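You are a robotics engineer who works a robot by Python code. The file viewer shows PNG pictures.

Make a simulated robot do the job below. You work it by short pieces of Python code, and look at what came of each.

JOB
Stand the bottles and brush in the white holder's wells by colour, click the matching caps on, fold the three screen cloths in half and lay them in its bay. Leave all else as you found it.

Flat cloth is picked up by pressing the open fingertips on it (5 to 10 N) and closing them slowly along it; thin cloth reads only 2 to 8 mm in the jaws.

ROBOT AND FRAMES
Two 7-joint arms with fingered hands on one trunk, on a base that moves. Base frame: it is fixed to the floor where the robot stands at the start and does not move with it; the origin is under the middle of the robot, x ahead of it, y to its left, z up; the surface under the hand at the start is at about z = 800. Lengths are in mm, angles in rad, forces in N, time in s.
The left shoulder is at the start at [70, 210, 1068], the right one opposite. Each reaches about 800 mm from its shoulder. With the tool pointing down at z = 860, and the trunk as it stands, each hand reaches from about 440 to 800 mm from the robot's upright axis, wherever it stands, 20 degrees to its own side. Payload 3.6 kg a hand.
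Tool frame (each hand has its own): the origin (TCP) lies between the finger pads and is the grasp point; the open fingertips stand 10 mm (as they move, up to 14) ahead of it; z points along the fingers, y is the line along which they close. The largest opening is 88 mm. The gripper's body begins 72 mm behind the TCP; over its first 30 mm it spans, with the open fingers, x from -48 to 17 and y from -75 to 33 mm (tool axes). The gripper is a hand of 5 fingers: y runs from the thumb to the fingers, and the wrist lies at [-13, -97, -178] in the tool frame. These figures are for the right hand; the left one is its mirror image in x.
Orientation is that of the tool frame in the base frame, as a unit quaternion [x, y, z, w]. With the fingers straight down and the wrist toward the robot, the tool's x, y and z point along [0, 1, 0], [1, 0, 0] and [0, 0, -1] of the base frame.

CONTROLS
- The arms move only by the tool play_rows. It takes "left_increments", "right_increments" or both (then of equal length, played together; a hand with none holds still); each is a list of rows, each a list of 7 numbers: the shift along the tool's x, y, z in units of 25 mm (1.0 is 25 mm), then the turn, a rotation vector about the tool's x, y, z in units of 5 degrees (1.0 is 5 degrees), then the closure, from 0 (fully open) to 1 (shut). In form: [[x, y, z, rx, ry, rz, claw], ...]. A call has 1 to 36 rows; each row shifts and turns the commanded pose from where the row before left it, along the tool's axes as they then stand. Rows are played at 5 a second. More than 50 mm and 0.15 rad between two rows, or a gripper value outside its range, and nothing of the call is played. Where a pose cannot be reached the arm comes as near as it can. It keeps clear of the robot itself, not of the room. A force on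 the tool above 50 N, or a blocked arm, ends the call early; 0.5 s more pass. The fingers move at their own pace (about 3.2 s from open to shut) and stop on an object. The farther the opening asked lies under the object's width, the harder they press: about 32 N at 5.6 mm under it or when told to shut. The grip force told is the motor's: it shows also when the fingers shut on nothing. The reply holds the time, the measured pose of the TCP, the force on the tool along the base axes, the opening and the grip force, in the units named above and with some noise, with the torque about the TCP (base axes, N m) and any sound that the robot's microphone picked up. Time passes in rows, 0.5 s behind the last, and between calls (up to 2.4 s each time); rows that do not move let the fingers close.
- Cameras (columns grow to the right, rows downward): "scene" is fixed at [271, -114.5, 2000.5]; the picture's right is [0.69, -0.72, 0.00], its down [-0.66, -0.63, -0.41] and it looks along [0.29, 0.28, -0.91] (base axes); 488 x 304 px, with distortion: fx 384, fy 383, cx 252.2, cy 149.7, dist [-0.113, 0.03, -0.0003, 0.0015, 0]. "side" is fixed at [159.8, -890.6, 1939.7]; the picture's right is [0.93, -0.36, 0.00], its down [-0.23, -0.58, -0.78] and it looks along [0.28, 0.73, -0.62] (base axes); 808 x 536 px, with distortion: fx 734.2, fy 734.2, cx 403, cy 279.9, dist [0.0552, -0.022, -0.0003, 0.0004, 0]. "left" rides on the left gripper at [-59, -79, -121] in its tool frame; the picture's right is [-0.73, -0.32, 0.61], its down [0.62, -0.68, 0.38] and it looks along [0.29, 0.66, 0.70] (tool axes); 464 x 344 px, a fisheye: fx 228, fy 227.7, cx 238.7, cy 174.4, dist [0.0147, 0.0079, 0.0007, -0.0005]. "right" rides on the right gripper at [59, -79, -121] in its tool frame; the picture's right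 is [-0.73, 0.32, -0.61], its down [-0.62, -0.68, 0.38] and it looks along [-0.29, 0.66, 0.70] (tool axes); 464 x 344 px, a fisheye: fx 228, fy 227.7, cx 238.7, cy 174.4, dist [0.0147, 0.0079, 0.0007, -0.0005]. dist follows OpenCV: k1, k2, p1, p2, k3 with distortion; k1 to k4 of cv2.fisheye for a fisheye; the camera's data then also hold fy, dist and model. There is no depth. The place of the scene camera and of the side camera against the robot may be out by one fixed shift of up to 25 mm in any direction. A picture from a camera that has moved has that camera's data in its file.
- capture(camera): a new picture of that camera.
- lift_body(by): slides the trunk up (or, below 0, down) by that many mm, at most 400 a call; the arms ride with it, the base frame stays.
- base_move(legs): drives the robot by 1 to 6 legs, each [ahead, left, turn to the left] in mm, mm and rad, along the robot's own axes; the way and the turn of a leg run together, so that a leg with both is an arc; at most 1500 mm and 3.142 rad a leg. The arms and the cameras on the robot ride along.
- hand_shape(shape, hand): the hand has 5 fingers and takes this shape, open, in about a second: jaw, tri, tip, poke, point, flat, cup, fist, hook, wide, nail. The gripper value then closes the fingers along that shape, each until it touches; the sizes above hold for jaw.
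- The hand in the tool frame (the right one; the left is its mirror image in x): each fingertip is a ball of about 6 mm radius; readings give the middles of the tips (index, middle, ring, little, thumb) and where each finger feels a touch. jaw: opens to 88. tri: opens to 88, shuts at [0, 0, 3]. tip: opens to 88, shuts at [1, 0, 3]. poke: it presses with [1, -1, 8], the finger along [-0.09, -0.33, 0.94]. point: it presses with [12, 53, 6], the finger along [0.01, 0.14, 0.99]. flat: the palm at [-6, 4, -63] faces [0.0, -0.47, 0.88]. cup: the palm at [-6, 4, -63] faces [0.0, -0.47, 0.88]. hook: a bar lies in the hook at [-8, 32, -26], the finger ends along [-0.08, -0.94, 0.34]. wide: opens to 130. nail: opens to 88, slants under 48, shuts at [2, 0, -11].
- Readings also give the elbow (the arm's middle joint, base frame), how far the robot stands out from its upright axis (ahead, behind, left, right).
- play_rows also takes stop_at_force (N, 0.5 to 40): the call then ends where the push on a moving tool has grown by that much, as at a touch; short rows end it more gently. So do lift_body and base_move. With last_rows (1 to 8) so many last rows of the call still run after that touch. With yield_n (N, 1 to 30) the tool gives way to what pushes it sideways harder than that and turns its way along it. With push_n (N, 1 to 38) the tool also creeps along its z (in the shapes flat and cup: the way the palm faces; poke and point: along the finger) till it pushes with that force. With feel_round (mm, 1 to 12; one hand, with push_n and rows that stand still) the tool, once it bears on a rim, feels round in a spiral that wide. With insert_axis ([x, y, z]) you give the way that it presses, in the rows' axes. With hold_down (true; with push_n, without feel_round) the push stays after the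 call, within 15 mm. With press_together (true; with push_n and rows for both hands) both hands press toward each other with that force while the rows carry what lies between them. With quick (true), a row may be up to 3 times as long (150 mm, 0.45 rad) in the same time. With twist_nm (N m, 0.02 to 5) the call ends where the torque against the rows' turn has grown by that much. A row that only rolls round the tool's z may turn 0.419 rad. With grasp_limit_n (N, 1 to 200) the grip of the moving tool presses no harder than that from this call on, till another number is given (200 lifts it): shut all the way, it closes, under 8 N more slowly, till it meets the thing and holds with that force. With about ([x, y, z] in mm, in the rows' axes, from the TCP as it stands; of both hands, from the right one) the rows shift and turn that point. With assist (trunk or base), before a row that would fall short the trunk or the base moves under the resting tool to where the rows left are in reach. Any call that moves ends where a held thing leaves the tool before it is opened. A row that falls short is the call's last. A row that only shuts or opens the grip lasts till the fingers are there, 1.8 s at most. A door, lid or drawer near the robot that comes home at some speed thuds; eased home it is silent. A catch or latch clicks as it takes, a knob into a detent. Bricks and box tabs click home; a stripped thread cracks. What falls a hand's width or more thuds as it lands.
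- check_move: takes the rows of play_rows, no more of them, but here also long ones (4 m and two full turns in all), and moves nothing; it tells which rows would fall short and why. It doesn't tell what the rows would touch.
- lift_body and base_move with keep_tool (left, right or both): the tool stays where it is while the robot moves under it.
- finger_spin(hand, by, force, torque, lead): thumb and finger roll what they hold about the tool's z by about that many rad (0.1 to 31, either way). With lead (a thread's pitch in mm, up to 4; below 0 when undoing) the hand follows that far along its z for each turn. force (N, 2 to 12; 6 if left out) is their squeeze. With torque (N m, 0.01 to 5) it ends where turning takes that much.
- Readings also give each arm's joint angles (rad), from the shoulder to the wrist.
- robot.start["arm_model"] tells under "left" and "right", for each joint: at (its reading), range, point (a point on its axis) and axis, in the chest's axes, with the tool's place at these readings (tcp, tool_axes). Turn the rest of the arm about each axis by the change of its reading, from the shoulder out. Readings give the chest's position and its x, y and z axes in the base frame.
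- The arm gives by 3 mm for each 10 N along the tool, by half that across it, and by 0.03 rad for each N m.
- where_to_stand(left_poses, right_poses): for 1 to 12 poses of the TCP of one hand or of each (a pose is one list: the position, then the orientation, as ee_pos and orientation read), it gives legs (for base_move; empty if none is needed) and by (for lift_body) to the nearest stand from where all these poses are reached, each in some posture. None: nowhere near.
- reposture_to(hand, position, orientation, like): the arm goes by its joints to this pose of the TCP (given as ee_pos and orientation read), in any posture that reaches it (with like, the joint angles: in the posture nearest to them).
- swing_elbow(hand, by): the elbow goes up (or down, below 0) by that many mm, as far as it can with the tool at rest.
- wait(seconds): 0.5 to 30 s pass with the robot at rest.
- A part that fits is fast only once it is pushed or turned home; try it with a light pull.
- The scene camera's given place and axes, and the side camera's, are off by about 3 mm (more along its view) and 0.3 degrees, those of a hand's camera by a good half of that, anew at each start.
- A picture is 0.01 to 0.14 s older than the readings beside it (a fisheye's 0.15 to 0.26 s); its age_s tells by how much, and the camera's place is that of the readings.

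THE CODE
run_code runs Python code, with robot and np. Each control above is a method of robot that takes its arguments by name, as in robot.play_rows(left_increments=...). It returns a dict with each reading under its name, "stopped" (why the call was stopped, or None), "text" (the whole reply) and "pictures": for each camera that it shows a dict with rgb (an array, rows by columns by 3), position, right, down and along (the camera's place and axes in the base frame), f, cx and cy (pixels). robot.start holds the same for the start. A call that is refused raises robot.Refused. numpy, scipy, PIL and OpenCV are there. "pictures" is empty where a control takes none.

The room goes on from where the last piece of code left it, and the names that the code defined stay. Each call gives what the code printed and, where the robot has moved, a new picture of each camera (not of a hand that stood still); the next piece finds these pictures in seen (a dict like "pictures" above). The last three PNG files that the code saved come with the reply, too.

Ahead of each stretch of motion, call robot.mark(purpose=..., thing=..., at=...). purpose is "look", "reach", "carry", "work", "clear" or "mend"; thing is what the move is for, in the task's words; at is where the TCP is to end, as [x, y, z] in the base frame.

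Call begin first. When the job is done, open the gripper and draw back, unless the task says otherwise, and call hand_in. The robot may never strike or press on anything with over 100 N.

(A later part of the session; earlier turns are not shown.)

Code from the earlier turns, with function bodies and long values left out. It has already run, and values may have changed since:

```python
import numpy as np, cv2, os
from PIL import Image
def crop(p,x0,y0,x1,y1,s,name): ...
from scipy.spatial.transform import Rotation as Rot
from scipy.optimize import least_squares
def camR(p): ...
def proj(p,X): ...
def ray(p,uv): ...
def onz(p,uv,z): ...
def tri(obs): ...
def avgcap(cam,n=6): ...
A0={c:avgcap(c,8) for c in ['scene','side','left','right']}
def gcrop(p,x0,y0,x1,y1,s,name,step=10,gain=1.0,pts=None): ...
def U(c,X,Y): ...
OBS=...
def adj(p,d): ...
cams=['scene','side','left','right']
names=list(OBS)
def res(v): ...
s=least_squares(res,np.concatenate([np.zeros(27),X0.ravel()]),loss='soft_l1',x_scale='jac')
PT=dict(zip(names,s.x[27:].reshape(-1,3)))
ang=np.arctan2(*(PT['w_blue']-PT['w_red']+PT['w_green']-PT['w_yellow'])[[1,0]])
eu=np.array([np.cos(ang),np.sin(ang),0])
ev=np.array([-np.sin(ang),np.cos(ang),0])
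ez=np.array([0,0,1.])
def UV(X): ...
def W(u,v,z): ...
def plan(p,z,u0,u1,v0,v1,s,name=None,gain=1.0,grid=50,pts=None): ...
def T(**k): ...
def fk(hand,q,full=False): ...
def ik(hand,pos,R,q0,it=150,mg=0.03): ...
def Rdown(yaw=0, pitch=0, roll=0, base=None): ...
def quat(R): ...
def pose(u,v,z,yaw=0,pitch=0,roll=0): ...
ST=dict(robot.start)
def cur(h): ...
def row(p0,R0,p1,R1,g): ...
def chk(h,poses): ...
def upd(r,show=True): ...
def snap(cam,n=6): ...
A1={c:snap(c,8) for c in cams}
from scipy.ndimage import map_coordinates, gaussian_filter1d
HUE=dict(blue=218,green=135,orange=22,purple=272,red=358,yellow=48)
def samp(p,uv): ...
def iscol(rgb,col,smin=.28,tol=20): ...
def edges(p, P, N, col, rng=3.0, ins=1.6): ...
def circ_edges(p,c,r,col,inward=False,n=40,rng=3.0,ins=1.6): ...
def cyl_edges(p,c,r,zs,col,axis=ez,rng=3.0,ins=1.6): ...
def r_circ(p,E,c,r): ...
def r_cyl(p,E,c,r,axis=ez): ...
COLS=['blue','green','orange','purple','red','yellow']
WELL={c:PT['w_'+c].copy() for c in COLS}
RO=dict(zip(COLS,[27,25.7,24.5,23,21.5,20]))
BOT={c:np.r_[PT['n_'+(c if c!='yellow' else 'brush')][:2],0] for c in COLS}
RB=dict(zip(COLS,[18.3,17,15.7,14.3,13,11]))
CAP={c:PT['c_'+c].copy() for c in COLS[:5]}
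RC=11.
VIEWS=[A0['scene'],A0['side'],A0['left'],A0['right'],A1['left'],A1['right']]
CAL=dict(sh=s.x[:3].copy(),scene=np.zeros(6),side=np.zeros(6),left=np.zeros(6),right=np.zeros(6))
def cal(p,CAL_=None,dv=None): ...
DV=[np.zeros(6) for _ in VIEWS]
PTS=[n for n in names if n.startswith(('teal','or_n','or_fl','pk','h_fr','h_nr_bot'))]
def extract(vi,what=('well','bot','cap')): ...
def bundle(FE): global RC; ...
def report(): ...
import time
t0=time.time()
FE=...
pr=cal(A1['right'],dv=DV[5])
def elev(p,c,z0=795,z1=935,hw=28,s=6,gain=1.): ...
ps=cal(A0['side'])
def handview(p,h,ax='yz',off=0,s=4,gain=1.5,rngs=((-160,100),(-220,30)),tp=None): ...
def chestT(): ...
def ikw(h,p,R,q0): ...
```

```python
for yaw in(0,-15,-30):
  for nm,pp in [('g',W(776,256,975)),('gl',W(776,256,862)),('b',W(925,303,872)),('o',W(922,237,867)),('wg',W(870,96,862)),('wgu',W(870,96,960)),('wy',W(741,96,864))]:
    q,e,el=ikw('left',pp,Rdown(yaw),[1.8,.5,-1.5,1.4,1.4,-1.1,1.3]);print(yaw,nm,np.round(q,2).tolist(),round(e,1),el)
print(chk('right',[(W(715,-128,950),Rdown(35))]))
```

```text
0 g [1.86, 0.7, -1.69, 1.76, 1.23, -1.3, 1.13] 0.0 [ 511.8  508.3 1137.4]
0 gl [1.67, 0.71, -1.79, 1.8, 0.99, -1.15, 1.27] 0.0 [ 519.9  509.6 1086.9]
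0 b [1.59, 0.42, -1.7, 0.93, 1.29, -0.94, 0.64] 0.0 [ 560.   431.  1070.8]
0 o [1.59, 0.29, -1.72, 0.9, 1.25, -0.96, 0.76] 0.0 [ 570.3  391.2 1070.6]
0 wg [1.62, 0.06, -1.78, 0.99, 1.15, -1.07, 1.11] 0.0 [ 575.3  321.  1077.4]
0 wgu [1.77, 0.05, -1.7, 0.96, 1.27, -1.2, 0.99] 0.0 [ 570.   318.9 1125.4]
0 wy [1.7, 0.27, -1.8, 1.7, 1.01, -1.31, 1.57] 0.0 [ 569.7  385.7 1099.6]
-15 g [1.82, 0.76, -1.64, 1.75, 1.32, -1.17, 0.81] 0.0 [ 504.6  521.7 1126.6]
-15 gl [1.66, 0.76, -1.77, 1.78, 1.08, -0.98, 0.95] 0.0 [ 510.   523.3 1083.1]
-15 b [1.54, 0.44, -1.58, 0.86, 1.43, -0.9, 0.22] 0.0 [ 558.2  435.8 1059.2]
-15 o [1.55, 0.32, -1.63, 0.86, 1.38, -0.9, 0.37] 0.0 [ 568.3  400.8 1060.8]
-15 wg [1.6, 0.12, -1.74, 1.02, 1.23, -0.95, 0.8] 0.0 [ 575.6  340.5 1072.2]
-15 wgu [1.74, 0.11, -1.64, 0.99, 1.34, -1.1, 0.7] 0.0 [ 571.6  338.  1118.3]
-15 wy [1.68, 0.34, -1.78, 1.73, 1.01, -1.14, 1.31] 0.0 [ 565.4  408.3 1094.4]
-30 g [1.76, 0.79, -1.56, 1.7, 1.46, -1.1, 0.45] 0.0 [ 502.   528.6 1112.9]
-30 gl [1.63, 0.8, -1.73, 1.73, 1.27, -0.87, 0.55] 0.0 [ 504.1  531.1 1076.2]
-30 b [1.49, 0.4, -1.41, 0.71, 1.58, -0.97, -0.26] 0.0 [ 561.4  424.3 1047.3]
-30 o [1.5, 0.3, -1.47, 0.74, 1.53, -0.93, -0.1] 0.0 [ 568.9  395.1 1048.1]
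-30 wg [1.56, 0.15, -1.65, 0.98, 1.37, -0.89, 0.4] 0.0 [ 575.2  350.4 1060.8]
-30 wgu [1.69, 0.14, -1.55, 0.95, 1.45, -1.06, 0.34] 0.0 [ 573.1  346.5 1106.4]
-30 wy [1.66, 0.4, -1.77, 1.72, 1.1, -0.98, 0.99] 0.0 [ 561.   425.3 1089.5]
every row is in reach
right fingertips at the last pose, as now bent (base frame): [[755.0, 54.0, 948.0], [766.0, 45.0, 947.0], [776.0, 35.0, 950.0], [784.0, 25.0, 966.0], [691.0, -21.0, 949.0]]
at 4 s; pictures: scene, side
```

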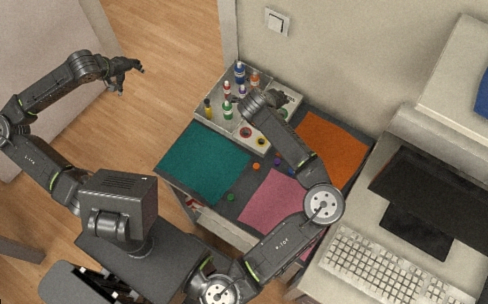

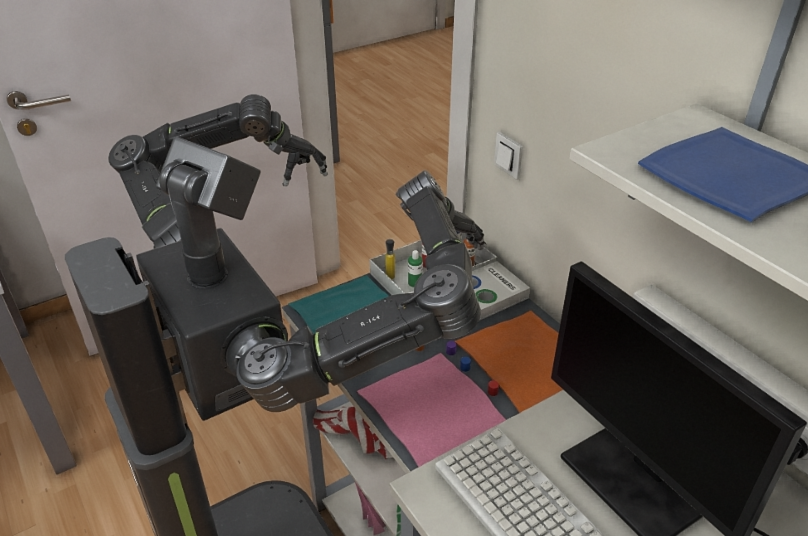

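```python
from scipy.spatial.transform import Slerp
GR={'left':0.,'right':0.}
def dense(p0,R0,g0,wps,rad=40):
    # wps: list of (pos,R,grip[,radius]); returns dense samples
    P=[np.array(p0,float)]+[np.array(w[0],float) for w in wps];Rs=[R0];G=[g0]
    for w in wps:
        Rs.append(Rs[-1] if w[1] is None else w[1]);G.append(G[-1] if w[2] is None else w[2])
    rv=[Rot.from_matrix(R@R0.T).as_rotvec() for R in Rs]
    Y=np.array([np.r_[p,r,g] for p,r,g in zip(P,rv,G)])
    ln=lambda a,b:max(np.linalg.norm(a[:3]-b[:3]),280*np.linalg.norm(a[3:6]-b[3:6]),1e-6)
    out=[Y[0]];last=Y[0]
    for i in range(1,len(Y)):
        if i<len(Y)-1:
            r=wps[i-1][3] if len(wps[i-1])>3 else rad
            a=Y[i]+(Y[i-1]-Y[i])*min(.5 if i>1 else .9,r/ln(Y[i],Y[i-1]));b=Y[i]+(Y[i+1]-Y[i])*min(.5 if i<len(Y)-2 else .9,r/ln(Y[i],Y[i+1]))
            out+=[last+(a-last)*t for t in np.linspace(0,1,20)[1:]]
            out+=[(1-t)**2*a+2*t*(1-t)*Y[i]+t*t*b for t in np.linspace(0,1,20)[1:]];last=b
        else: out+=[last+(Y[i]-last)*t for t in np.linspace(0,1,20)[1:]]
    out=np.array(out);S=np.r_[0,np.cumsum([ln(a,b) for a,b in zip(out[:-1],out[1:])])]
    return out,S
def timing(L,v,a,vend=0,nmin=1):
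    s=np.linspace(0,L,400);vv=np.minimum(v,np.minimum(np.sqrt(2*a*s+25),np.sqrt(2*a*.6*(L-s)+25+vend**2)))
    t=np.r_[0,np.cumsum(np.diff(s)/(.5*(vv[1:]+vv[:-1])))];n=max(nmin,int(np.ceil(t[-1]/.2)))
    return np.interp(np.linspace(0,t[-1],n+1)[1:],t,s)
CMD={}
def start(h):
    p,R=cur(h)
    return p,R
def mkrows(h,wps,v=170,a=350,rad=40,nmin=1,gnow=False,st=None):
    p0,R0=start(h) if st is None else st;out,S=dense(p0,R0,GR[h],wps,rad);ss=timing(S[-1],v,a,nmin=nmin)
    Y=np.stack([np.interp(ss,S,out[:,k]) for k in range(7)],1);rows=[];p,R=p0,R0
    for y in Y:
        R1=Rot.from_rotvec(y[3:6]).as_matrix()@R0;rows.append(row(p,R,y[:3],R1,np.clip(out[-1,6] if gnow else y[6],0,1)));p,R=y[:3],R1
    return rows
def brief(r,hs=('left','right')):
    if r['stopped']: print('STOPPED:',r['stopped'])
    for h in hs:
        p,R=cur(h);yaw=np.degrees(np.arctan2(R[1,1],R[0,1])-ang);tilt=np.degrees(np.arccos(np.clip(-R[2,2],-1,1)))
        print(h,'uvz',UV(p),'yaw %.1f tilt %.1f'%(yaw,tilt),'F',UV(ST[h+'_force']),'T',np.round(UV(ST[h+'_torque']),2).tolist(),'gap',ST[h+'_finger_gap'],'ff',ST[h+'_finger_force'],'q',np.round(ST[h+'_joint angles'],2).tolist())
    known=('time','left_','right_','trunk travel','robot x','stands out','chest')
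    for l in r['text'].split('\n'):
        if not l.startswith(known) or 'touch' in l or 'mean' in l: print('   >',l)
def play(L=None,R=None,check=True,**kw):
    a={}
    n=max(len(L or []),len(R or []))
    for h,rows in(('left',L),('right',R)):
        if rows: a[h+'_increments']=rows+[[0]*6+[rows[-1][6]]]*(n-len(rows))
    if check:
        t=robot.check_move(**a)['text']
        if 'fall short' in t or 'every row is in reach' not in t: print('NOT PLAYED',t);raise RuntimeError('reach')
    r=upd(robot.play_rows(**a,**kw),False)
    for k,rows in a.items(): GR[k[:-11]]=rows[-1][6]
    brief(r,[k[:-11] for k in a]);return r
def go(h,wps,v=170,a=350,rad=40,nmin=1,gnow=False,hold=0,**kw):
    rows=mkrows(h,wps,v,a,rad,nmin,gnow);rows+=[[0]*6+[rows[-1][6]]]*hold
    return play(**{'L' if h=='left' else 'R':rows},**kw)
def gp(w): return float(np.clip(1-w/88,0,1))
def mark(p,t,at): robot.mark(purpose=p,thing=t,at=[round(float(x),1) for x in at])
tg=BOT['green']+[0,0,965]
q1,e,el=ikw('left',tg,Rdown(-20),[1.8,.5,-1.5,1.4,1.4,-1.1,1.0]);q0=np.array(ST['left_joint angles']);c,Rc=chestT()
for t in np.linspace(0,1,9): print(UV(c+Rc@fk('left',q0+(q1-q0)*t)[0]),end='')
print()
mark('clear','holder',CAP['blue']*[1,1,0]+[0,0,900])
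upd(robot.hand_shape(shape='tri',hand='right'),False)
go('right',[(W(725,-10,970),Rdown(28),gp(56)),(CAP['blue']*[1,1,0]+[0,0,900],Rdown(40),gp(42))],rad=60)
```

```text
[ 613.4  491.6 1040.9][ 634.   485.3 1019.1][658.2 465.5 999.3][683.6 434.2 983.5][707.6 395.  972.6][728.4 352.6 966. ][745.7 312.  962.7][760.8 278.5 962.1][776.1 256.4 965. ]
right uvz [707.9 -41.6 900. ] yaw 39.9 tilt 0.2 F [ 1.8 -1.1  0.2] T [0.16, 0.18, 0.16] gap 40.6 ff 0.0 q [1.81, 1.01, -1.83, 1.99, -1.68, 0.84, -2.8]
   > right joints allow a turn about the tool's z of: [2.269, 0.0]
at 8 s; pictures: scene, right, side
```

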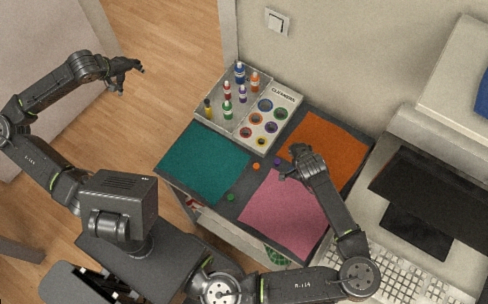

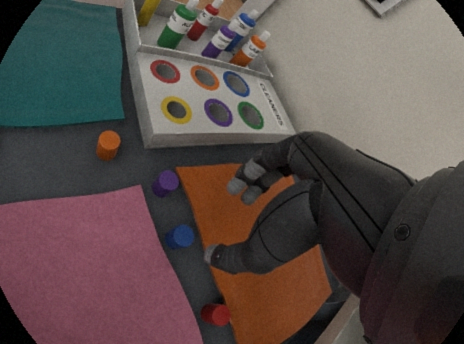

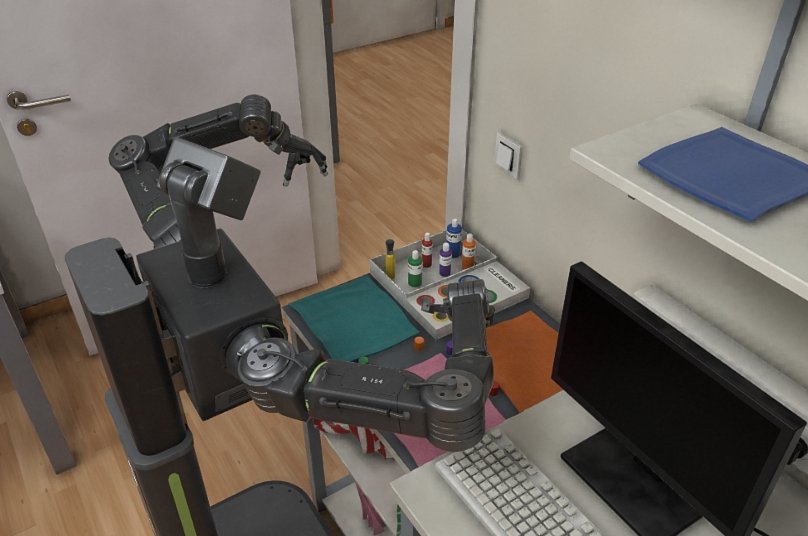

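```python
mark('reach','green bottle',tg)
r=upd(robot.reposture_to(hand='left',position=tg.tolist(),orientation=quat(Rdown(-20)),like=q1.tolist()),False);brief(r)
A2={c:snap(c,6) for c in('left','right')}
print(ST['right_fingertips'])
def outline(c,b=None):
    b=BOT[c] if b is None else b;t=np.linspace(0,2*np.pi,24);D=np.stack([np.cos(t),np.sin(t),0*t],1)
    return np.vstack([b+RB[c]*D+[0,0,804],b+7*D+[0,0,ZT[c]]])
ZT=dict(blue=911,green=901,orange=906,purple=896,red=901,yellow=913)
def ring(c):
    t=np.linspace(0,2*np.pi,24);return WELL[c]+RO[c]*np.stack([np.cos(t),np.sin(t),0*t],1)
allp=np.vstack([outline(c) for c in COLS]+[ring(c) for c in COLS])
gcrop(A2['left'],150,20,464,300,4,'a.png',gain=1.2,pts=proj(cal(A2['left']),allp))
gcrop(A2['right'],80,0,310,260,5,'b.png',gain=1.6,pts=proj(cal(A2['right']),allp))
```

```text
left uvz [776.  256.1 965.3] yaw -19.7 tilt 0.2 F [-1.3 -0.2 -0.4] T [-0.01, -0.18, 0.01] gap 86.2 ff 0.0 q [1.78, 0.78, -1.62, 1.76, 1.33, -1.13, 0.72]
right uvz [707.9 -42.1 900.5] yaw 39.9 tilt 0.2 F [ 2.4 -1.9  0. ] T [0.26, 0.24, 0.2] gap 40.6 ff 0.2 q [1.81, 1.01, -1.83, 1.99, -1.68, 0.84, -2.8]
[[7.2, 26.0, 4.3], [-6.6, 26.7, 2.8], [-21.2, -5.7, -46.3], [-31.2, -7.2, -51.8], [-0.5, -28.1, 2.7]]
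at 11 s; pictures: scene, left, side, a.png, b.png
```

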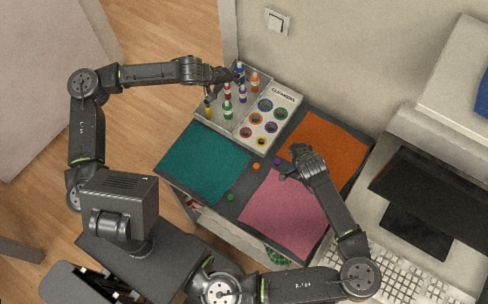

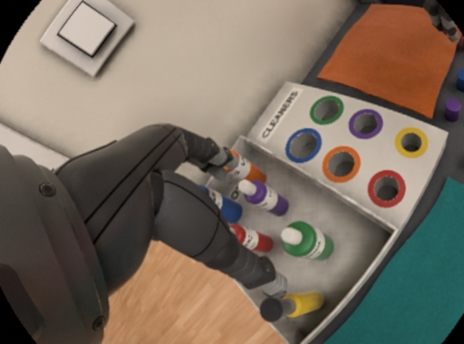

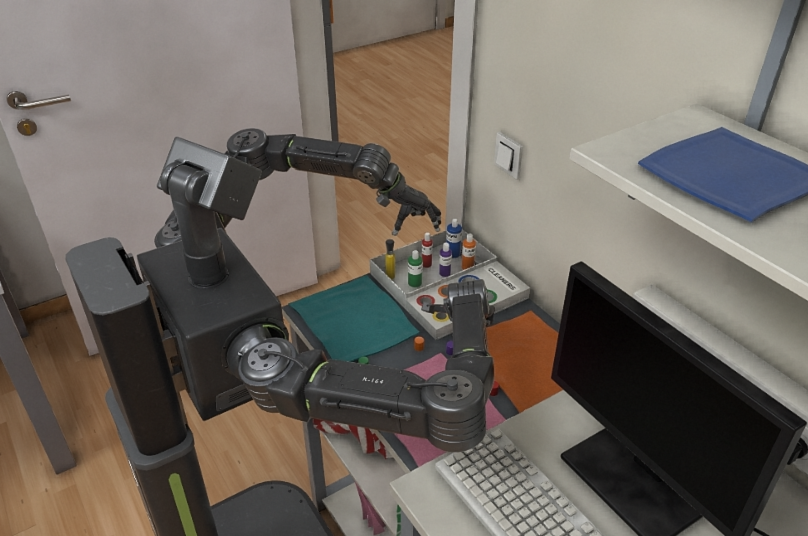

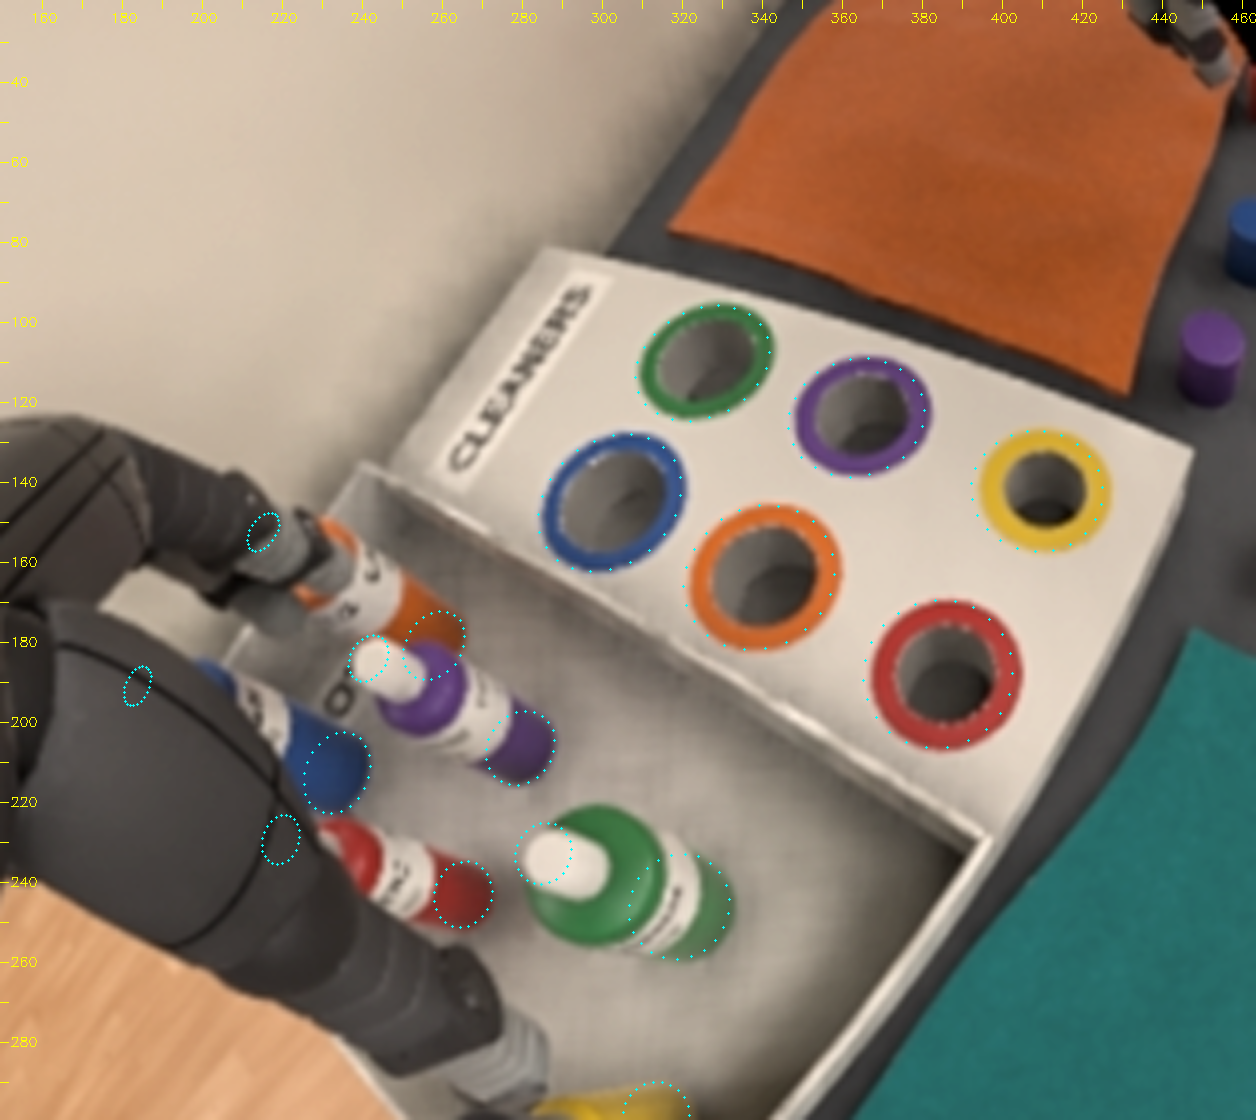

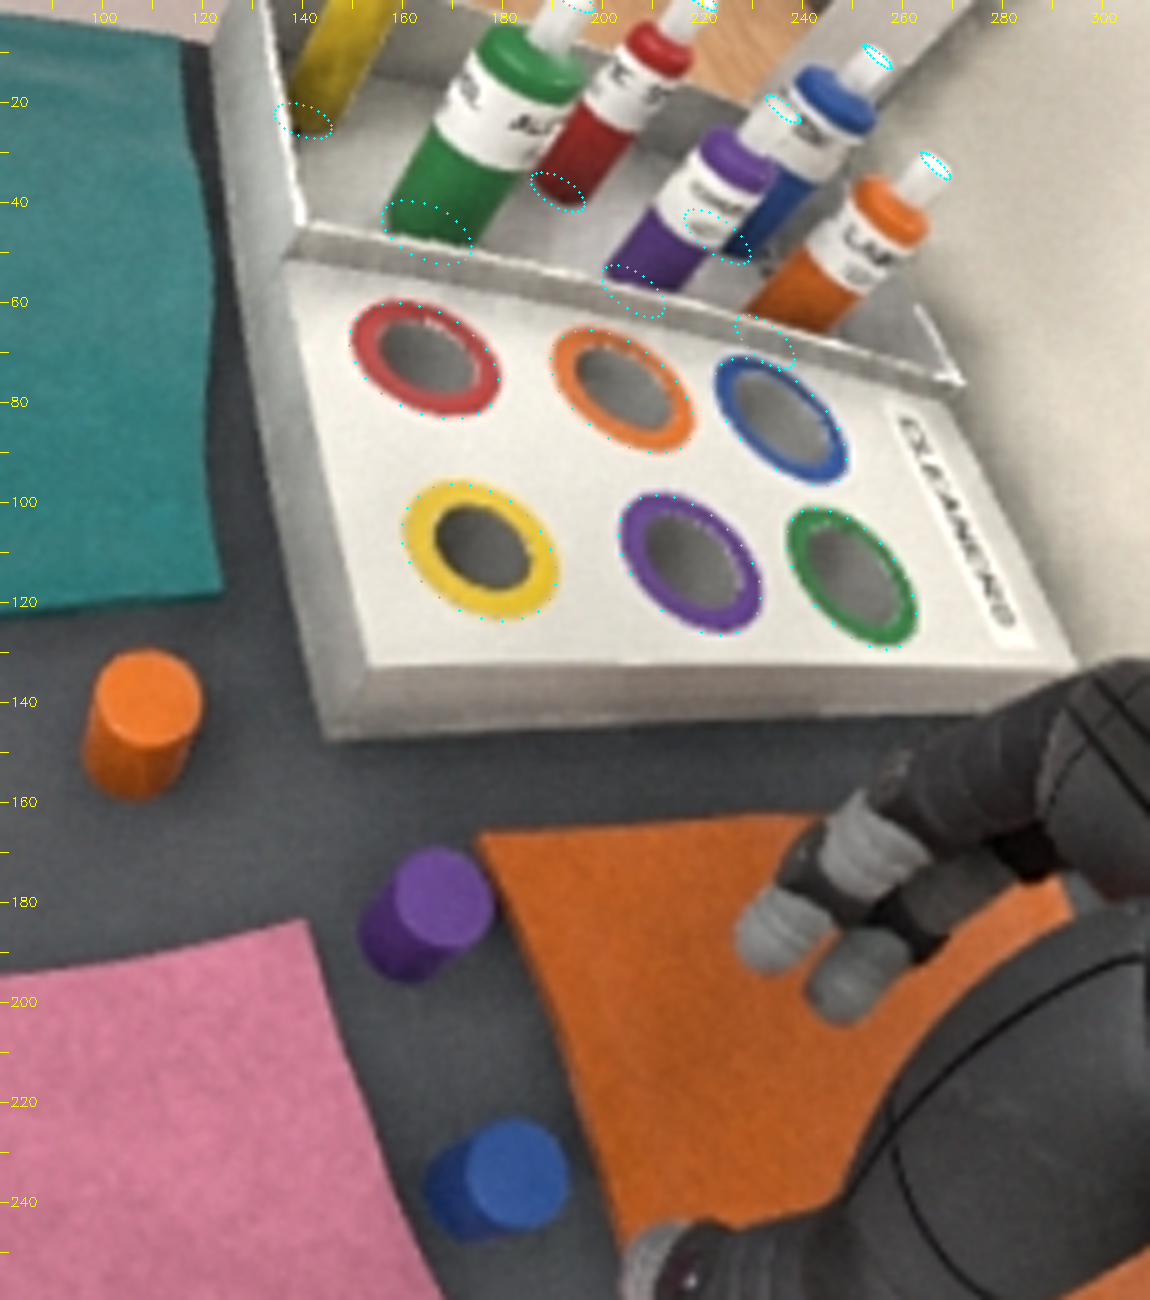

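```python
VIEWS+= [A2['left'],A2['right']];DV+=[np.zeros(6),np.zeros(6)]
t0=time.time()
FE=sum([extract(i) for i in range(len(VIEWS))],[]);bundle(FE)
report();print(time.time()-t0);print([ (d*[1,1,1,1e3,1e3,1e3]) for d in DV[2:]])
```

```text
cost 388.30902022152287 3273
scene [ 0.3 -1.2  0.7  0.7 -1.7 -2.7]
side [ 0.2  1.  -0.6 -0.9  4.2 -2.4]
left [ 1.5  0.4  3.   1.6 -3.9  0.9]
right [ 1.5 -0.  -3.5 -2.1 -3.6  0.3]
sh [11.9 -4.7  1.5]
blue well [868.2 160.1 834.9] 27.2 bot [922.8 302.5] 17.3 cap [708.  -39.5 826.1]
green well [868.1  97.3 834.9] 25.8 bot [774.9 256.6] 16.8 cap [524.5  79.8 826.1]
orange well [804.4 160.1 834.9] 24.3 bot [920.1 236.7] 14.7 cap [659.5  66.5 826.1]
purple well [804.3  97.3 834.9] 22.8 bot [858.7 248.3] 13.9 cap [711.4  17.3 826.1]
red well [740.6 160.3 834.9] 21.3 bot [840.7 301.5] 11.9 cap [ 714.1 -126.9  826.1]
yellow well [740.4  97.4 834.9] 19.9 bot [736.7 310.6] 10.8 cap 
RC 10.402475789043079
136.40140438079834
[array([-0.3,  0.1,  0.3, -0.4, -0.7,  0.9]), array([ 0.3, -0.1,  0.3,  0.1, -1.2,  1.3]), array([-0.3, -0.7, -0.1, -1.8,  1.1, -1.6]), array([-0.3, -0.1,  0.2, -2. ,  0.4, -0.5]), array([ 0.9,  0.5, -0.6, -0.1,  0.1,  0.3]), array([-0.3,  0.2, -0. ,  0.5, -0.5, -0.9])]
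at 11 s; pictures: none, as the robot has not moved
```

```python
ZG=dict(blue=874,green=864,orange=869,purple=859,red=864,yellow=866)
c='green';pg=BOT[c]+[0,0,ZG[c]]
mark('reach','green bottle',pg)
rows=mkrows('left',[(pg,Rdown(-20),gp(54))],v=110,gnow=True)
rows+=[[0]*6+[rows[-1][6]],[0]*6+[1.0]]
r=play(L=rows,grasp_limit_n=16)
print(r['text'])
B={c_:snap(c_,4) for c_ in('left','right')}
gcrop(B['left'],120,60,360,300,4,'a.png',gain=1.3,pts=proj(cal(B['left']),allp))
gcrop(B['right'],110,0,290,110,6,'b.png',gain=1.6,pts=proj(cal(B['right']),allp))
```

```text
left uvz [775.1 257.  863.9] yaw -20.2 tilt 0.1 F [-1.1 -0.7 -0.1] T [0.06, -0.15, 0.04] gap 25.9 ff 15.5 q [1.62, 0.79, -1.71, 1.79, 1.12, -0.97, 0.81]
   > left_mean force: [-0.65, -0.8, 0.29]
   > left_touch: [[-5.7, 15.2, 3.0], [6.7, 14.7, 2.9], -, -, [0.1, -17.6, 2.0]]
   > right_mean force: [1.88, -1.19, 0.33]
   > left joints allow a turn about the tool's z of: [1.571, -1.745]
time: 14.8
left_ee_pos: [708.8, 405.5, 863.9]
left_orientation: [0.759, 0.651, -0.001, 0.0]
left_force: [-0.9, -0.9, -0.1]
left_mean force: [-0.65, -0.8, 0.29]
left_torque: [0.09, -0.13, 0.04]
left_finger_gap: 25.9
left_finger_force: 15.5
left_shape: tri
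left_fingertips: [[-6.9, 18.8, 3.5], [7.8, 18.9, 2.9], [21.1, -6.9, -51.3], [29.6, -7.7, -55.7], [0.5, -21.4, 2.0]]
left_touch: [[-5.7, 15.2, 3.0], [6.7, 14.7, 2.9], -, -, [0.1, -17.6, 2.0]]
left_joint angles: [1.616, 0.792, -1.707, 1.787, 1.124, -0.97, 0.812]
left_elbow: [389.0, 620.0, 1075.0]
right_ee_pos: [702.2, 99.0, 900.5]
right_orientation: [0.331, 0.943, 0.002, 0.0]
right_force: [1.8, -1.1, 0.3]
right_mean force: [1.88, -1.19, 0.33]
right_torque: [0.15, 0.19, 0.14]
right_finger_gap: 40.6
right_finger_force: 0.1
right_shape: tri
right_fingertips: [[7.2, 26.0, 4.3], [-6.6, 26.7, 2.8], [-21.2, -5.7, -46.3], [-31.2, -7.2, -51.8], [-0.5, -28.1, 2.7]]
right_joint angles: [1.813, 1.012, -1.831, 1.991, -1.681, 0.846, -2.8]
right_elbow: [503.0, -239.0, 1106.0]
left joints allow a turn about the tool's z of: [1.571, -1.745]
trunk travel left (down, up): [-604.0, 336.0]
robot x, y, heading: [168.2, 158.5, 0.197]
stands out: [630.0, 270.0, 480.0, 530.0]
chest position: [171.0, 160.6, 1067.8]
chest axes: [[0.9814, 0.192, -0.003], [-0.192, 0.9814, 0.0002], [0.003, 0.0004, 1.0]]
at 15 s; pictures: scene, left, side, a.png, b.png
```

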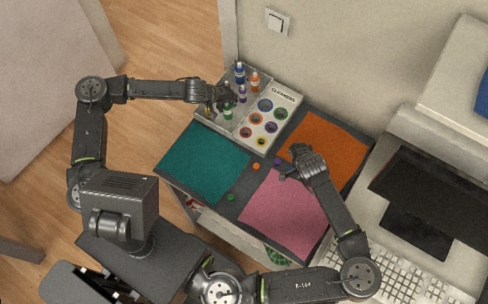

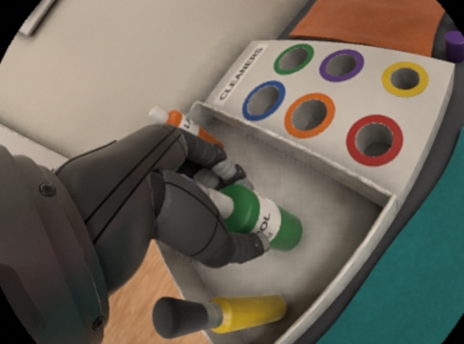

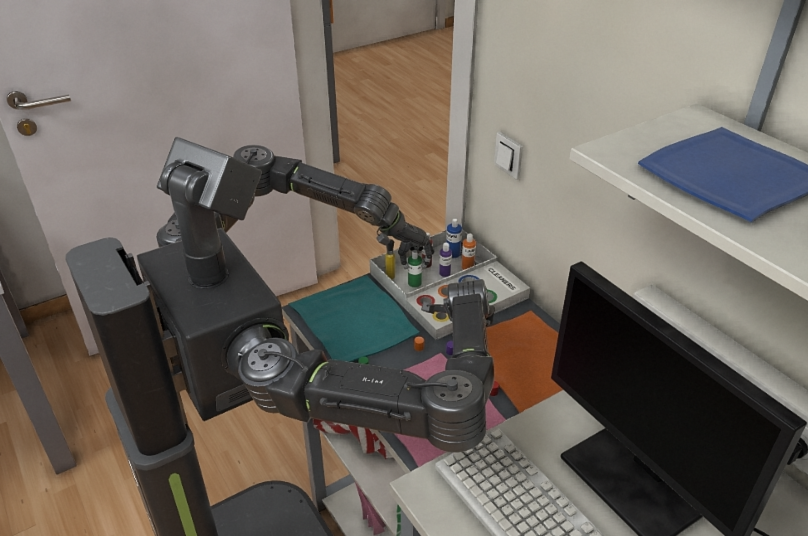

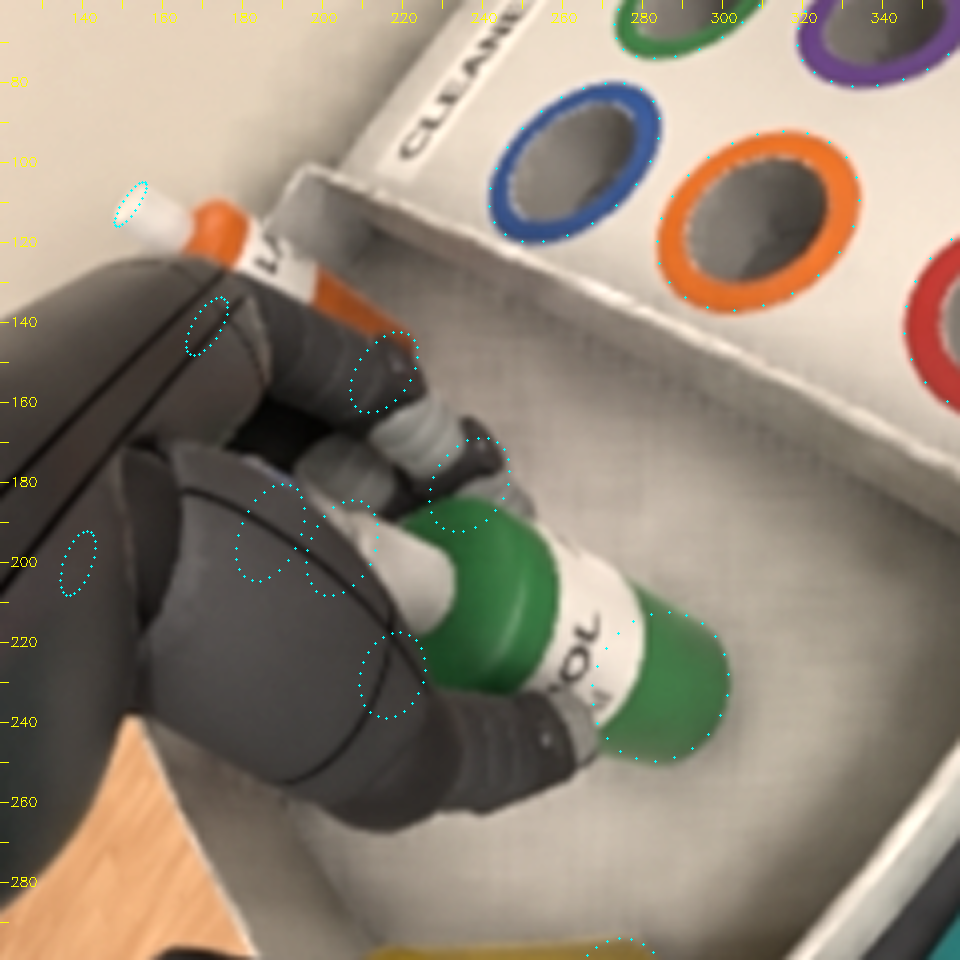

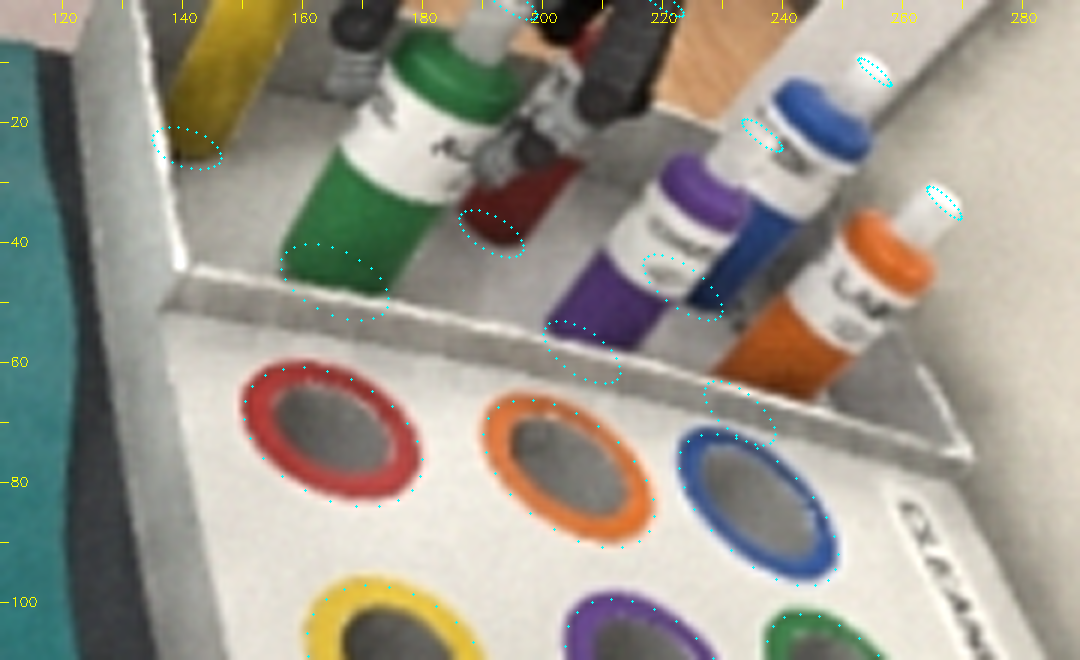

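```python
def held_center(h):
    t=ST[h+'_fingertips'];P=np.array([t[0],t[1],t[4]])[:,:2]
    A=2*(P[1:]-P[0]);b=(P[1:]**2).sum(1)-(P[0]**2).sum();c=np.linalg.solve(A,b)
    return c,np.linalg.norm(P[0]-c)
print(held_center('left'))
def carry(c,yaw,zt=None,via=None,hov=40):
    p,R=cur('left');off=np.r_[held_center('left')[0],0];R1=Rdown(yaw)
    tp=WELL[c]*[1,1,0]+[0,0,ZG[c]+hov]-R1@off
    zt=ZG[c]+66 if zt is None else zt
    wp=[(np.r_[p[:2],zt],R,1.,22)]+[(W(u,v,zt),R1,1.,40) for u,v in (via or [])]+[(np.r_[tp[:2],zt],R1,1.,22),(tp,R1,1.)]
    mark('carry',NAME[c],WELL[c]*[1,1,0]+[0,0,ZG[c]])
    return go('left',wp,v=160)
NAME={c_:c_+' bottle' for c_ in COLS};NAME['yellow']='brush'
carry('green',-15)
def fixview(p,cols=COLS):
    # small correction of one view from the well rings
    dv=np.zeros(6)
    for it in range(2):
        q=cal(p,dv=dv);F=[(c,circ_edges(q,WELL[c],RO[c],c,rng=3,ins=1.3)) for c in cols];F=[f for f in F if len(f[1])>=8]
        if not F: return q
        f=lambda d:np.concatenate([r_circ(cal(p,dv=d),E,WELL[c],RO[c])/.3*np.sqrt(8/40) for c,E in F]+[d[:3]/.8,d[3:]/.003])
        dv=least_squares(f,dv,loss='soft_l1',x_scale=[1,1,1,.003,.003,.003]).x
    q=cal(p,dv=dv);q['dv']=dv;return q
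def fitheld(c,Q,h='left'):
    t,R=cur(h);c0=t+R@np.r_[held_center(h)[0],0];L=ZG[c]-805
    x=np.zeros(4)
    def model(x):
        ax=-R[:,2]+x[2]*eu+x[3]*ev;ax/=np.linalg.norm(ax);return c0+x[0]*eu+x[1]*ev,ax
    for it in range(2):
        cc,ax=model(x);zs=np.r_[np.arange(-L+3,-22 if c!='yellow' else -8,2.),np.arange(9,14,2.) if c!='yellow' else []]
        Es=[cyl_edges(q,cc,RB[c],zs,c,axis=ax,rng=4) for q in Q]
        def f(x):
            cc,ax=model(x);return np.concatenate([r_cyl(q,E,cc,RB[c]+x[4+i],ax)/.3*.6 for i,(q,E) in enumerate(zip(Q,Es)) if len(E)]+[x[:2]/1.0,x[2:4]/.03,x[4:]/.3])
        x=least_squares(f,np.r_[x[:4],np.zeros(len(Q))],loss='soft_l1').x
    cc,ax=model(x);bot=cc-ax*L
    print('grip off',x[:2].round(2),'tilt deg',np.degrees(np.array([ax@eu,ax@ev])).round(2),'n',[len(E) for E in Es],'bottom-well',(UV(bot)-UV(WELL[c])).round(2),'grip-well',(UV(cc)-UV(WELL[c])).round(2))
    return cc,ax,bot,Es
def lookheld(c):
    Q=[fixview(snap(k,4)) for k in('left','right')]
    print([q.get('dv',np.zeros(6))*[1,1,1,1e3,1e3,1e3] for q in Q])
    cc,ax,bot,Es=fitheld(c,Q)
    t=np.linspace(0,2*np.pi,30);D=np.stack([np.cos(t),np.sin(t),0*t],1);ims=[]
    for q,E,nm in zip(Q,Es,'ab'):
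        u,v=proj(q,bot+[0,0,15])[0].astype(int);x0=max(0,u-60);y0=max(0,v-55)
        gcrop(q,x0,y0,x0+120,y0+110,6,nm+'.png',gain=1.3 if nm=='a' else 1.7,pts=np.vstack([E,proj(q,ring(c)),proj(q,bot+RB[c]*D)]));ims.append(np.array(Image.open(nm+'.png')));os.remove(nm+'.png')
    Image.fromarray(np.hstack(ims)).save('c.png')
    return cc,ax,bot
cc,ax,bot=lookheld('green')
```

```text
(array([ 0.6, -0.6]), np.float64(20.796414352368682))
left uvz [868.7  95.7 903.1] yaw -15.0 tilt 0.2 F [-0.9 -0.3 -0.5] T [0.04, -0.11, 0.03] gap 26.0 ff 16.1 q [1.64, 0.14, -1.65, 1.06, 1.23, -1.05, 0.78]
   > left_touch: [[-6.1, 14.4, 2.9], [6.2, 15.6, 2.6], -, -, [0.1, -18.0, 1.2]]
   > left joints allow a turn about the tool's z of: [0.873, -1.047]
[array([-0.2, -0. ,  1.1,  1.3, -0.2,  1.8]), array([-0. ,  0.2,  0.3, -0.1, -0.1, -0.7])]
grip off [-1.7 -1.3] tilt deg [-1.  -0.1] n [12, 37] bottom-well [-0.9 -1.6  9.2] grip-well [-1.9 -1.8 68.2]
at 18 s; pictures: scene, left, side, c.png
```

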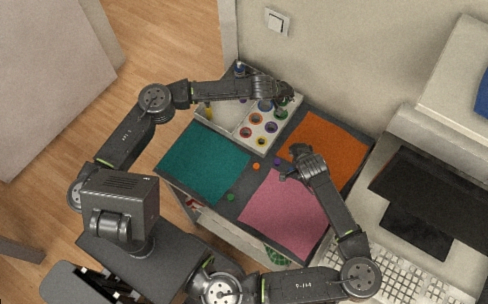

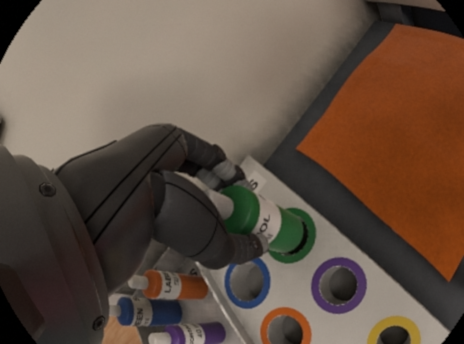

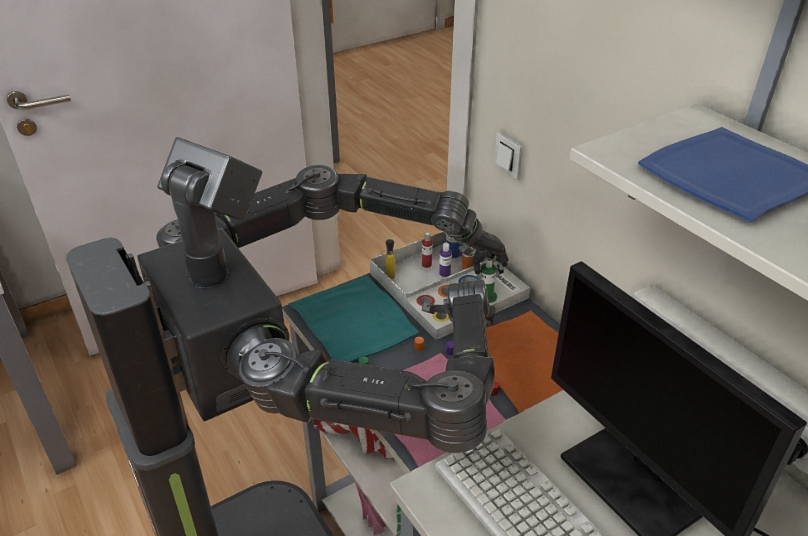

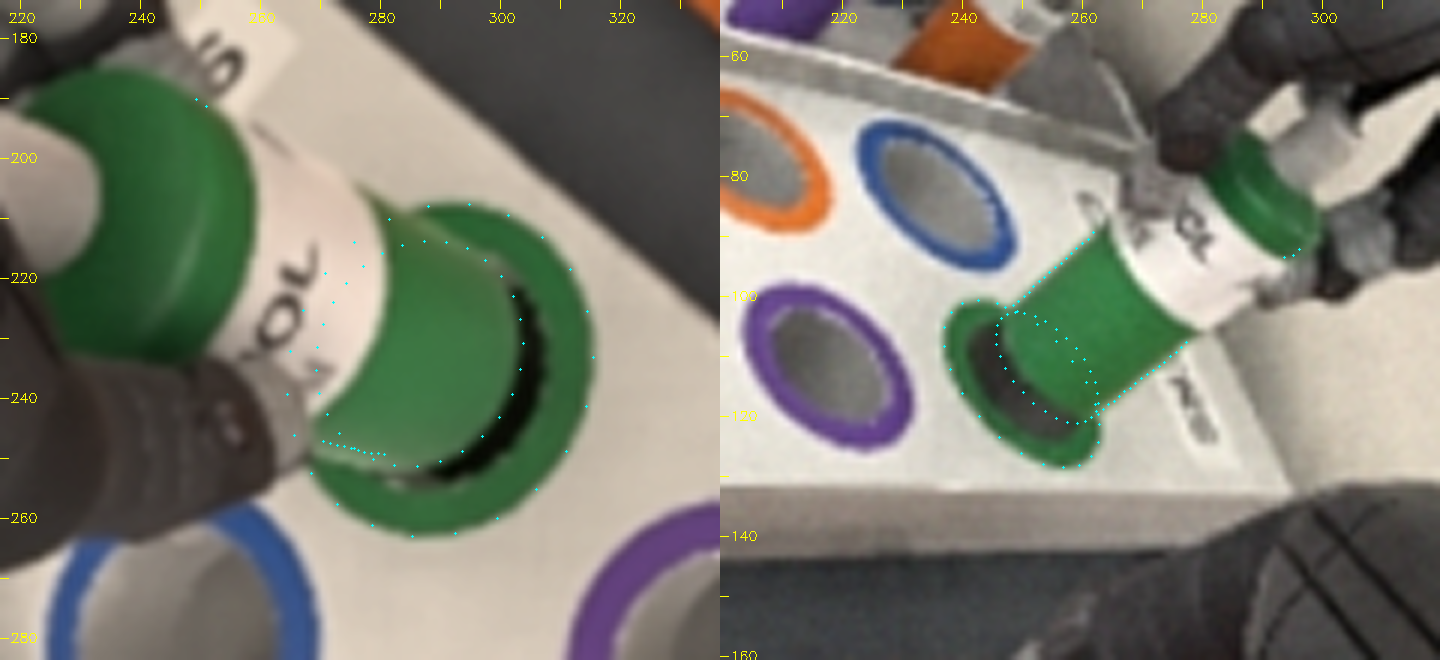

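```python
def insert(c,cc,bot,extra=5,f=4):
    p,R=cur('left');d=WELL[c]-(.7*bot+.3*cc);d[2]=0
    mark('carry',NAME[c],WELL[c]*[1,1,0]+[0,0,ZG[c]])
    return go('left',[(p+d+[0,0,-4],R,1.,3),(np.r_[(p+d)[:2],ZG[c]-extra],R,1.)],v=25,a=200,stop_at_force=f)
r=insert('green',cc,bot)
```

```text
STOPPED: stopped in row 10 (left hand): the force on the tool changed by as much as was asked; the commanded pose now lies on the row's line, as far along as the tool got
left uvz [869.6  98.2 863.6] yaw -15.0 tilt 0.2 F [-0.1  0.1  0. ] T [-0.02, -0.07, -0.02] gap 25.3 ff 16.0 q [1.58, 0.14, -1.67, 1.05, 1.17, -1.0, 0.8]
   > left_touch: [[-5.6, 14.2, 2.8], [5.6, 14.8, 3.0], -, -, [0.2, -17.7, 3.1]]
   > left joints allow a turn about the tool's z of: [0.873, -1.047]
   > stopped in row 10 (left hand): the force on the tool changed by as much as was asked; the commanded pose now lies on the row's line, as far along as the tool got
at 21 s; pictures: scene, left, side
```

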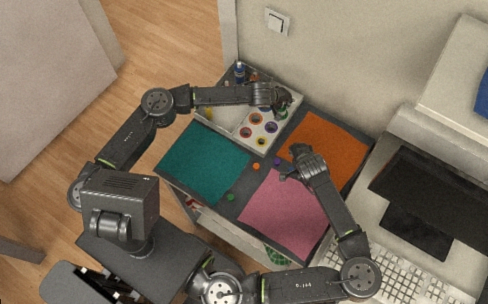

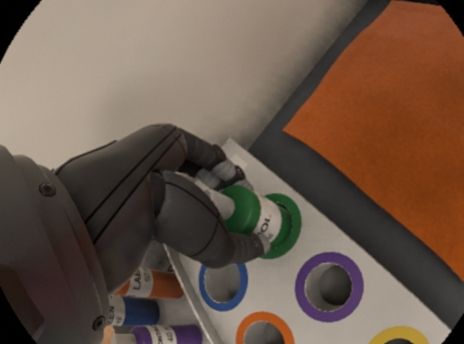

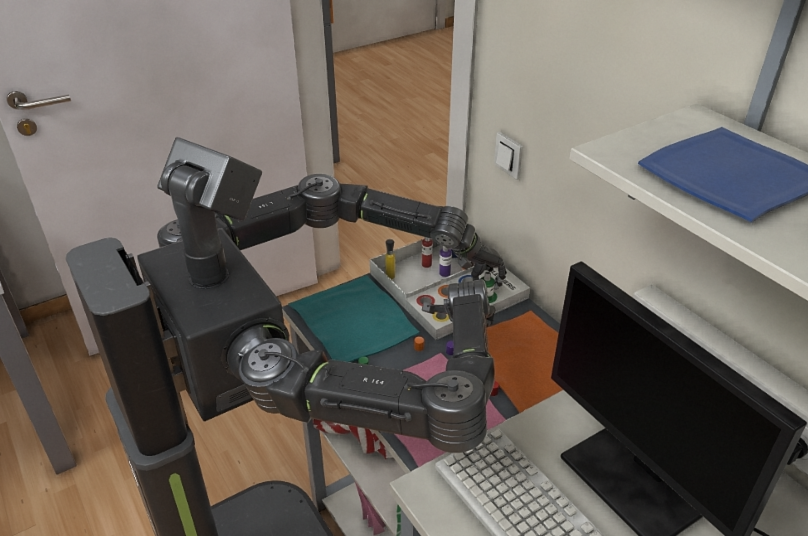

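```python
POS={c_:BOT[c_].copy() for c_ in COLS}
OPEN=lambda c:float(np.clip(1-(2*RB[c]+13)/86.2,0,1))
def release_and_pick(c0,c1,yaw,zt=938):
    p,R=cur('left');POS[c0]=WELL[c0]*[1,1,0]
    mark('clear',NAME[c0],np.r_[p[:2],zt])
    GR['left']=OPEN(c0)
    pg=BOT[c1]+[0,0,ZG[c1]]+Rdown(yaw)@[0,.8,0]
    rows=[[0]*6+[OPEN(c0)]]
    r1=mkrows('left',[(np.r_[p[:2],zt],R,OPEN(c0),18),(np.r_[pg[:2],zt],Rdown(yaw),OPEN(c1),18),(pg,Rdown(yaw),OPEN(c1))],v=150)
    # split behind the lift so that each stretch has its own mark
    play(L=rows)
    mark('reach',NAME[c1],pg)
    r1=mkrows('left',[(np.r_[p[:2],zt],R,OPEN(c0),18),(np.r_[pg[:2],zt],Rdown(yaw),OPEN(c1),18),(pg,Rdown(yaw),OPEN(c1))],v=150)
    r=play(L=r1+[[0]*6+[OPEN(c1)]],stop_at_force=None) if False else play(L=r1+[[0]*6+[OPEN(c1)],[0]*6+[1.]],grasp_limit_n=16)
    print(held_center('left'));return r
r=release_and_pick('green','blue',-10,zt=942)
```

```text
left uvz [869.6  98.8 863.2] yaw -15.0 tilt 0.2 F [-0.2  0.5  0.1] T [-0.06, -0.02, -0.04] gap 47.6 ff 0.1 q [1.57, 0.15, -1.67, 1.05, 1.17, -1.0, 0.8]
   > left_mean force: [-0.16, 0.17, -0.21]
   > right_mean force: [1.8, -1.4, 0.15]
   > left joints allow a turn about the tool's z of: [0.873, -1.047]
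left uvz [924.2 301.6 874.3] yaw -10.1 tilt 0.1 F [ 0.2  0.5 -0.3] T [-0.05, -0.01, -0.02] gap 29.7 ff 16.0 q [1.54, 0.46, -1.57, 0.94, 1.32, -0.94, 0.39]
   > left_mean force: [-0.06, 0.5, -0.2]
   > left_touch: [[-7.2, 16.7, 3.0], [5.8, 16.6, 3.3], -, -, [-0.3, -19.3, 2.0]]
   > right_mean force: [2.12, -1.09, 0.04]
   > left joints allow a turn about the tool's z of: [0.524, -1.047]
(array([-0.9, -1.1]), np.float64(22.38280126402028))
at 29 s; pictures: scene, left, side
```

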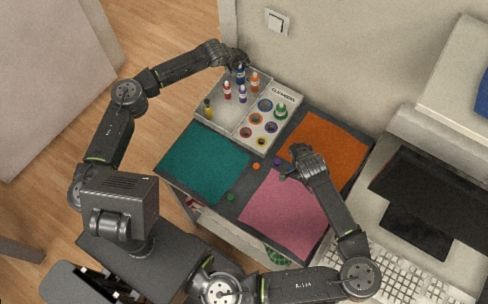

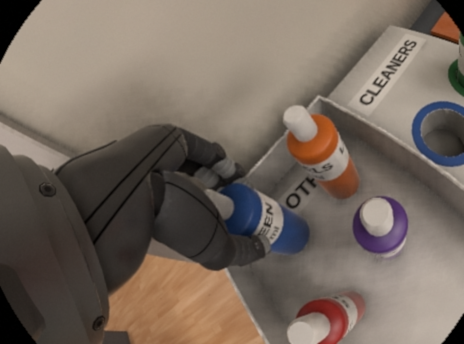

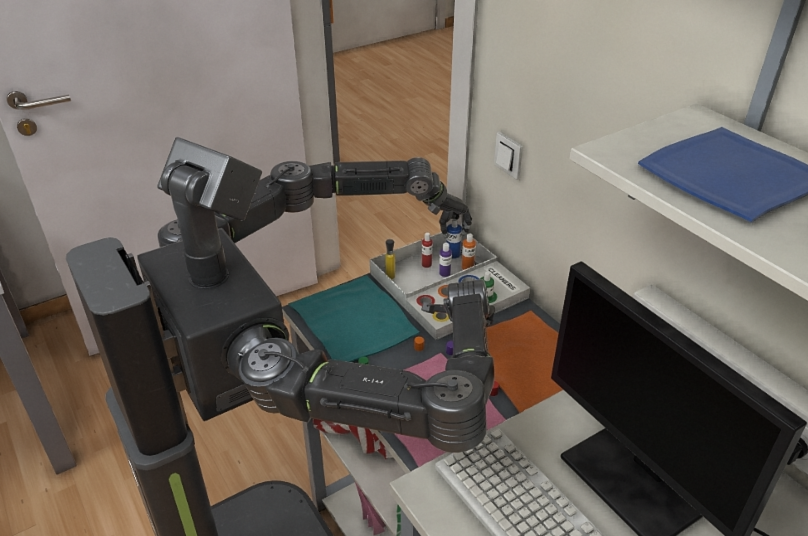

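```python
carry('blue',-12,zt=992)
cc,ax,bot=lookheld('blue')
```

```text
left uvz [868.9 160.4 914.4] yaw -11.9 tilt 0.1 F [ 0.1 -0.  -1.1] T [-0.0, -0.01, 0.0] gap 29.3 ff 16.0 q [1.65, 0.32, -1.62, 1.21, 1.2, -1.09, 0.79]
   > left_touch: [[-6.6, 17.1, 3.4], [6.9, 16.3, 2.8], -, -, [-0.5, -20.0, 2.3]]
   > left joints allow a turn about the tool's z of: [1.047, -1.047]
[array([-0.5, -0.6,  1. , -0.6, -0.3,  1.8]), array([-0.1,  0.1,  0.2,  0.2, -0.4, -0.2])]
grip off [-2.3 -3.2] tilt deg [2.5 2.7] n [25, 50] bottom-well [-4.7 -4.7 10.7] grip-well [-1.7 -1.4 79.5]
at 32 s; pictures: scene, left, side, c.png
```

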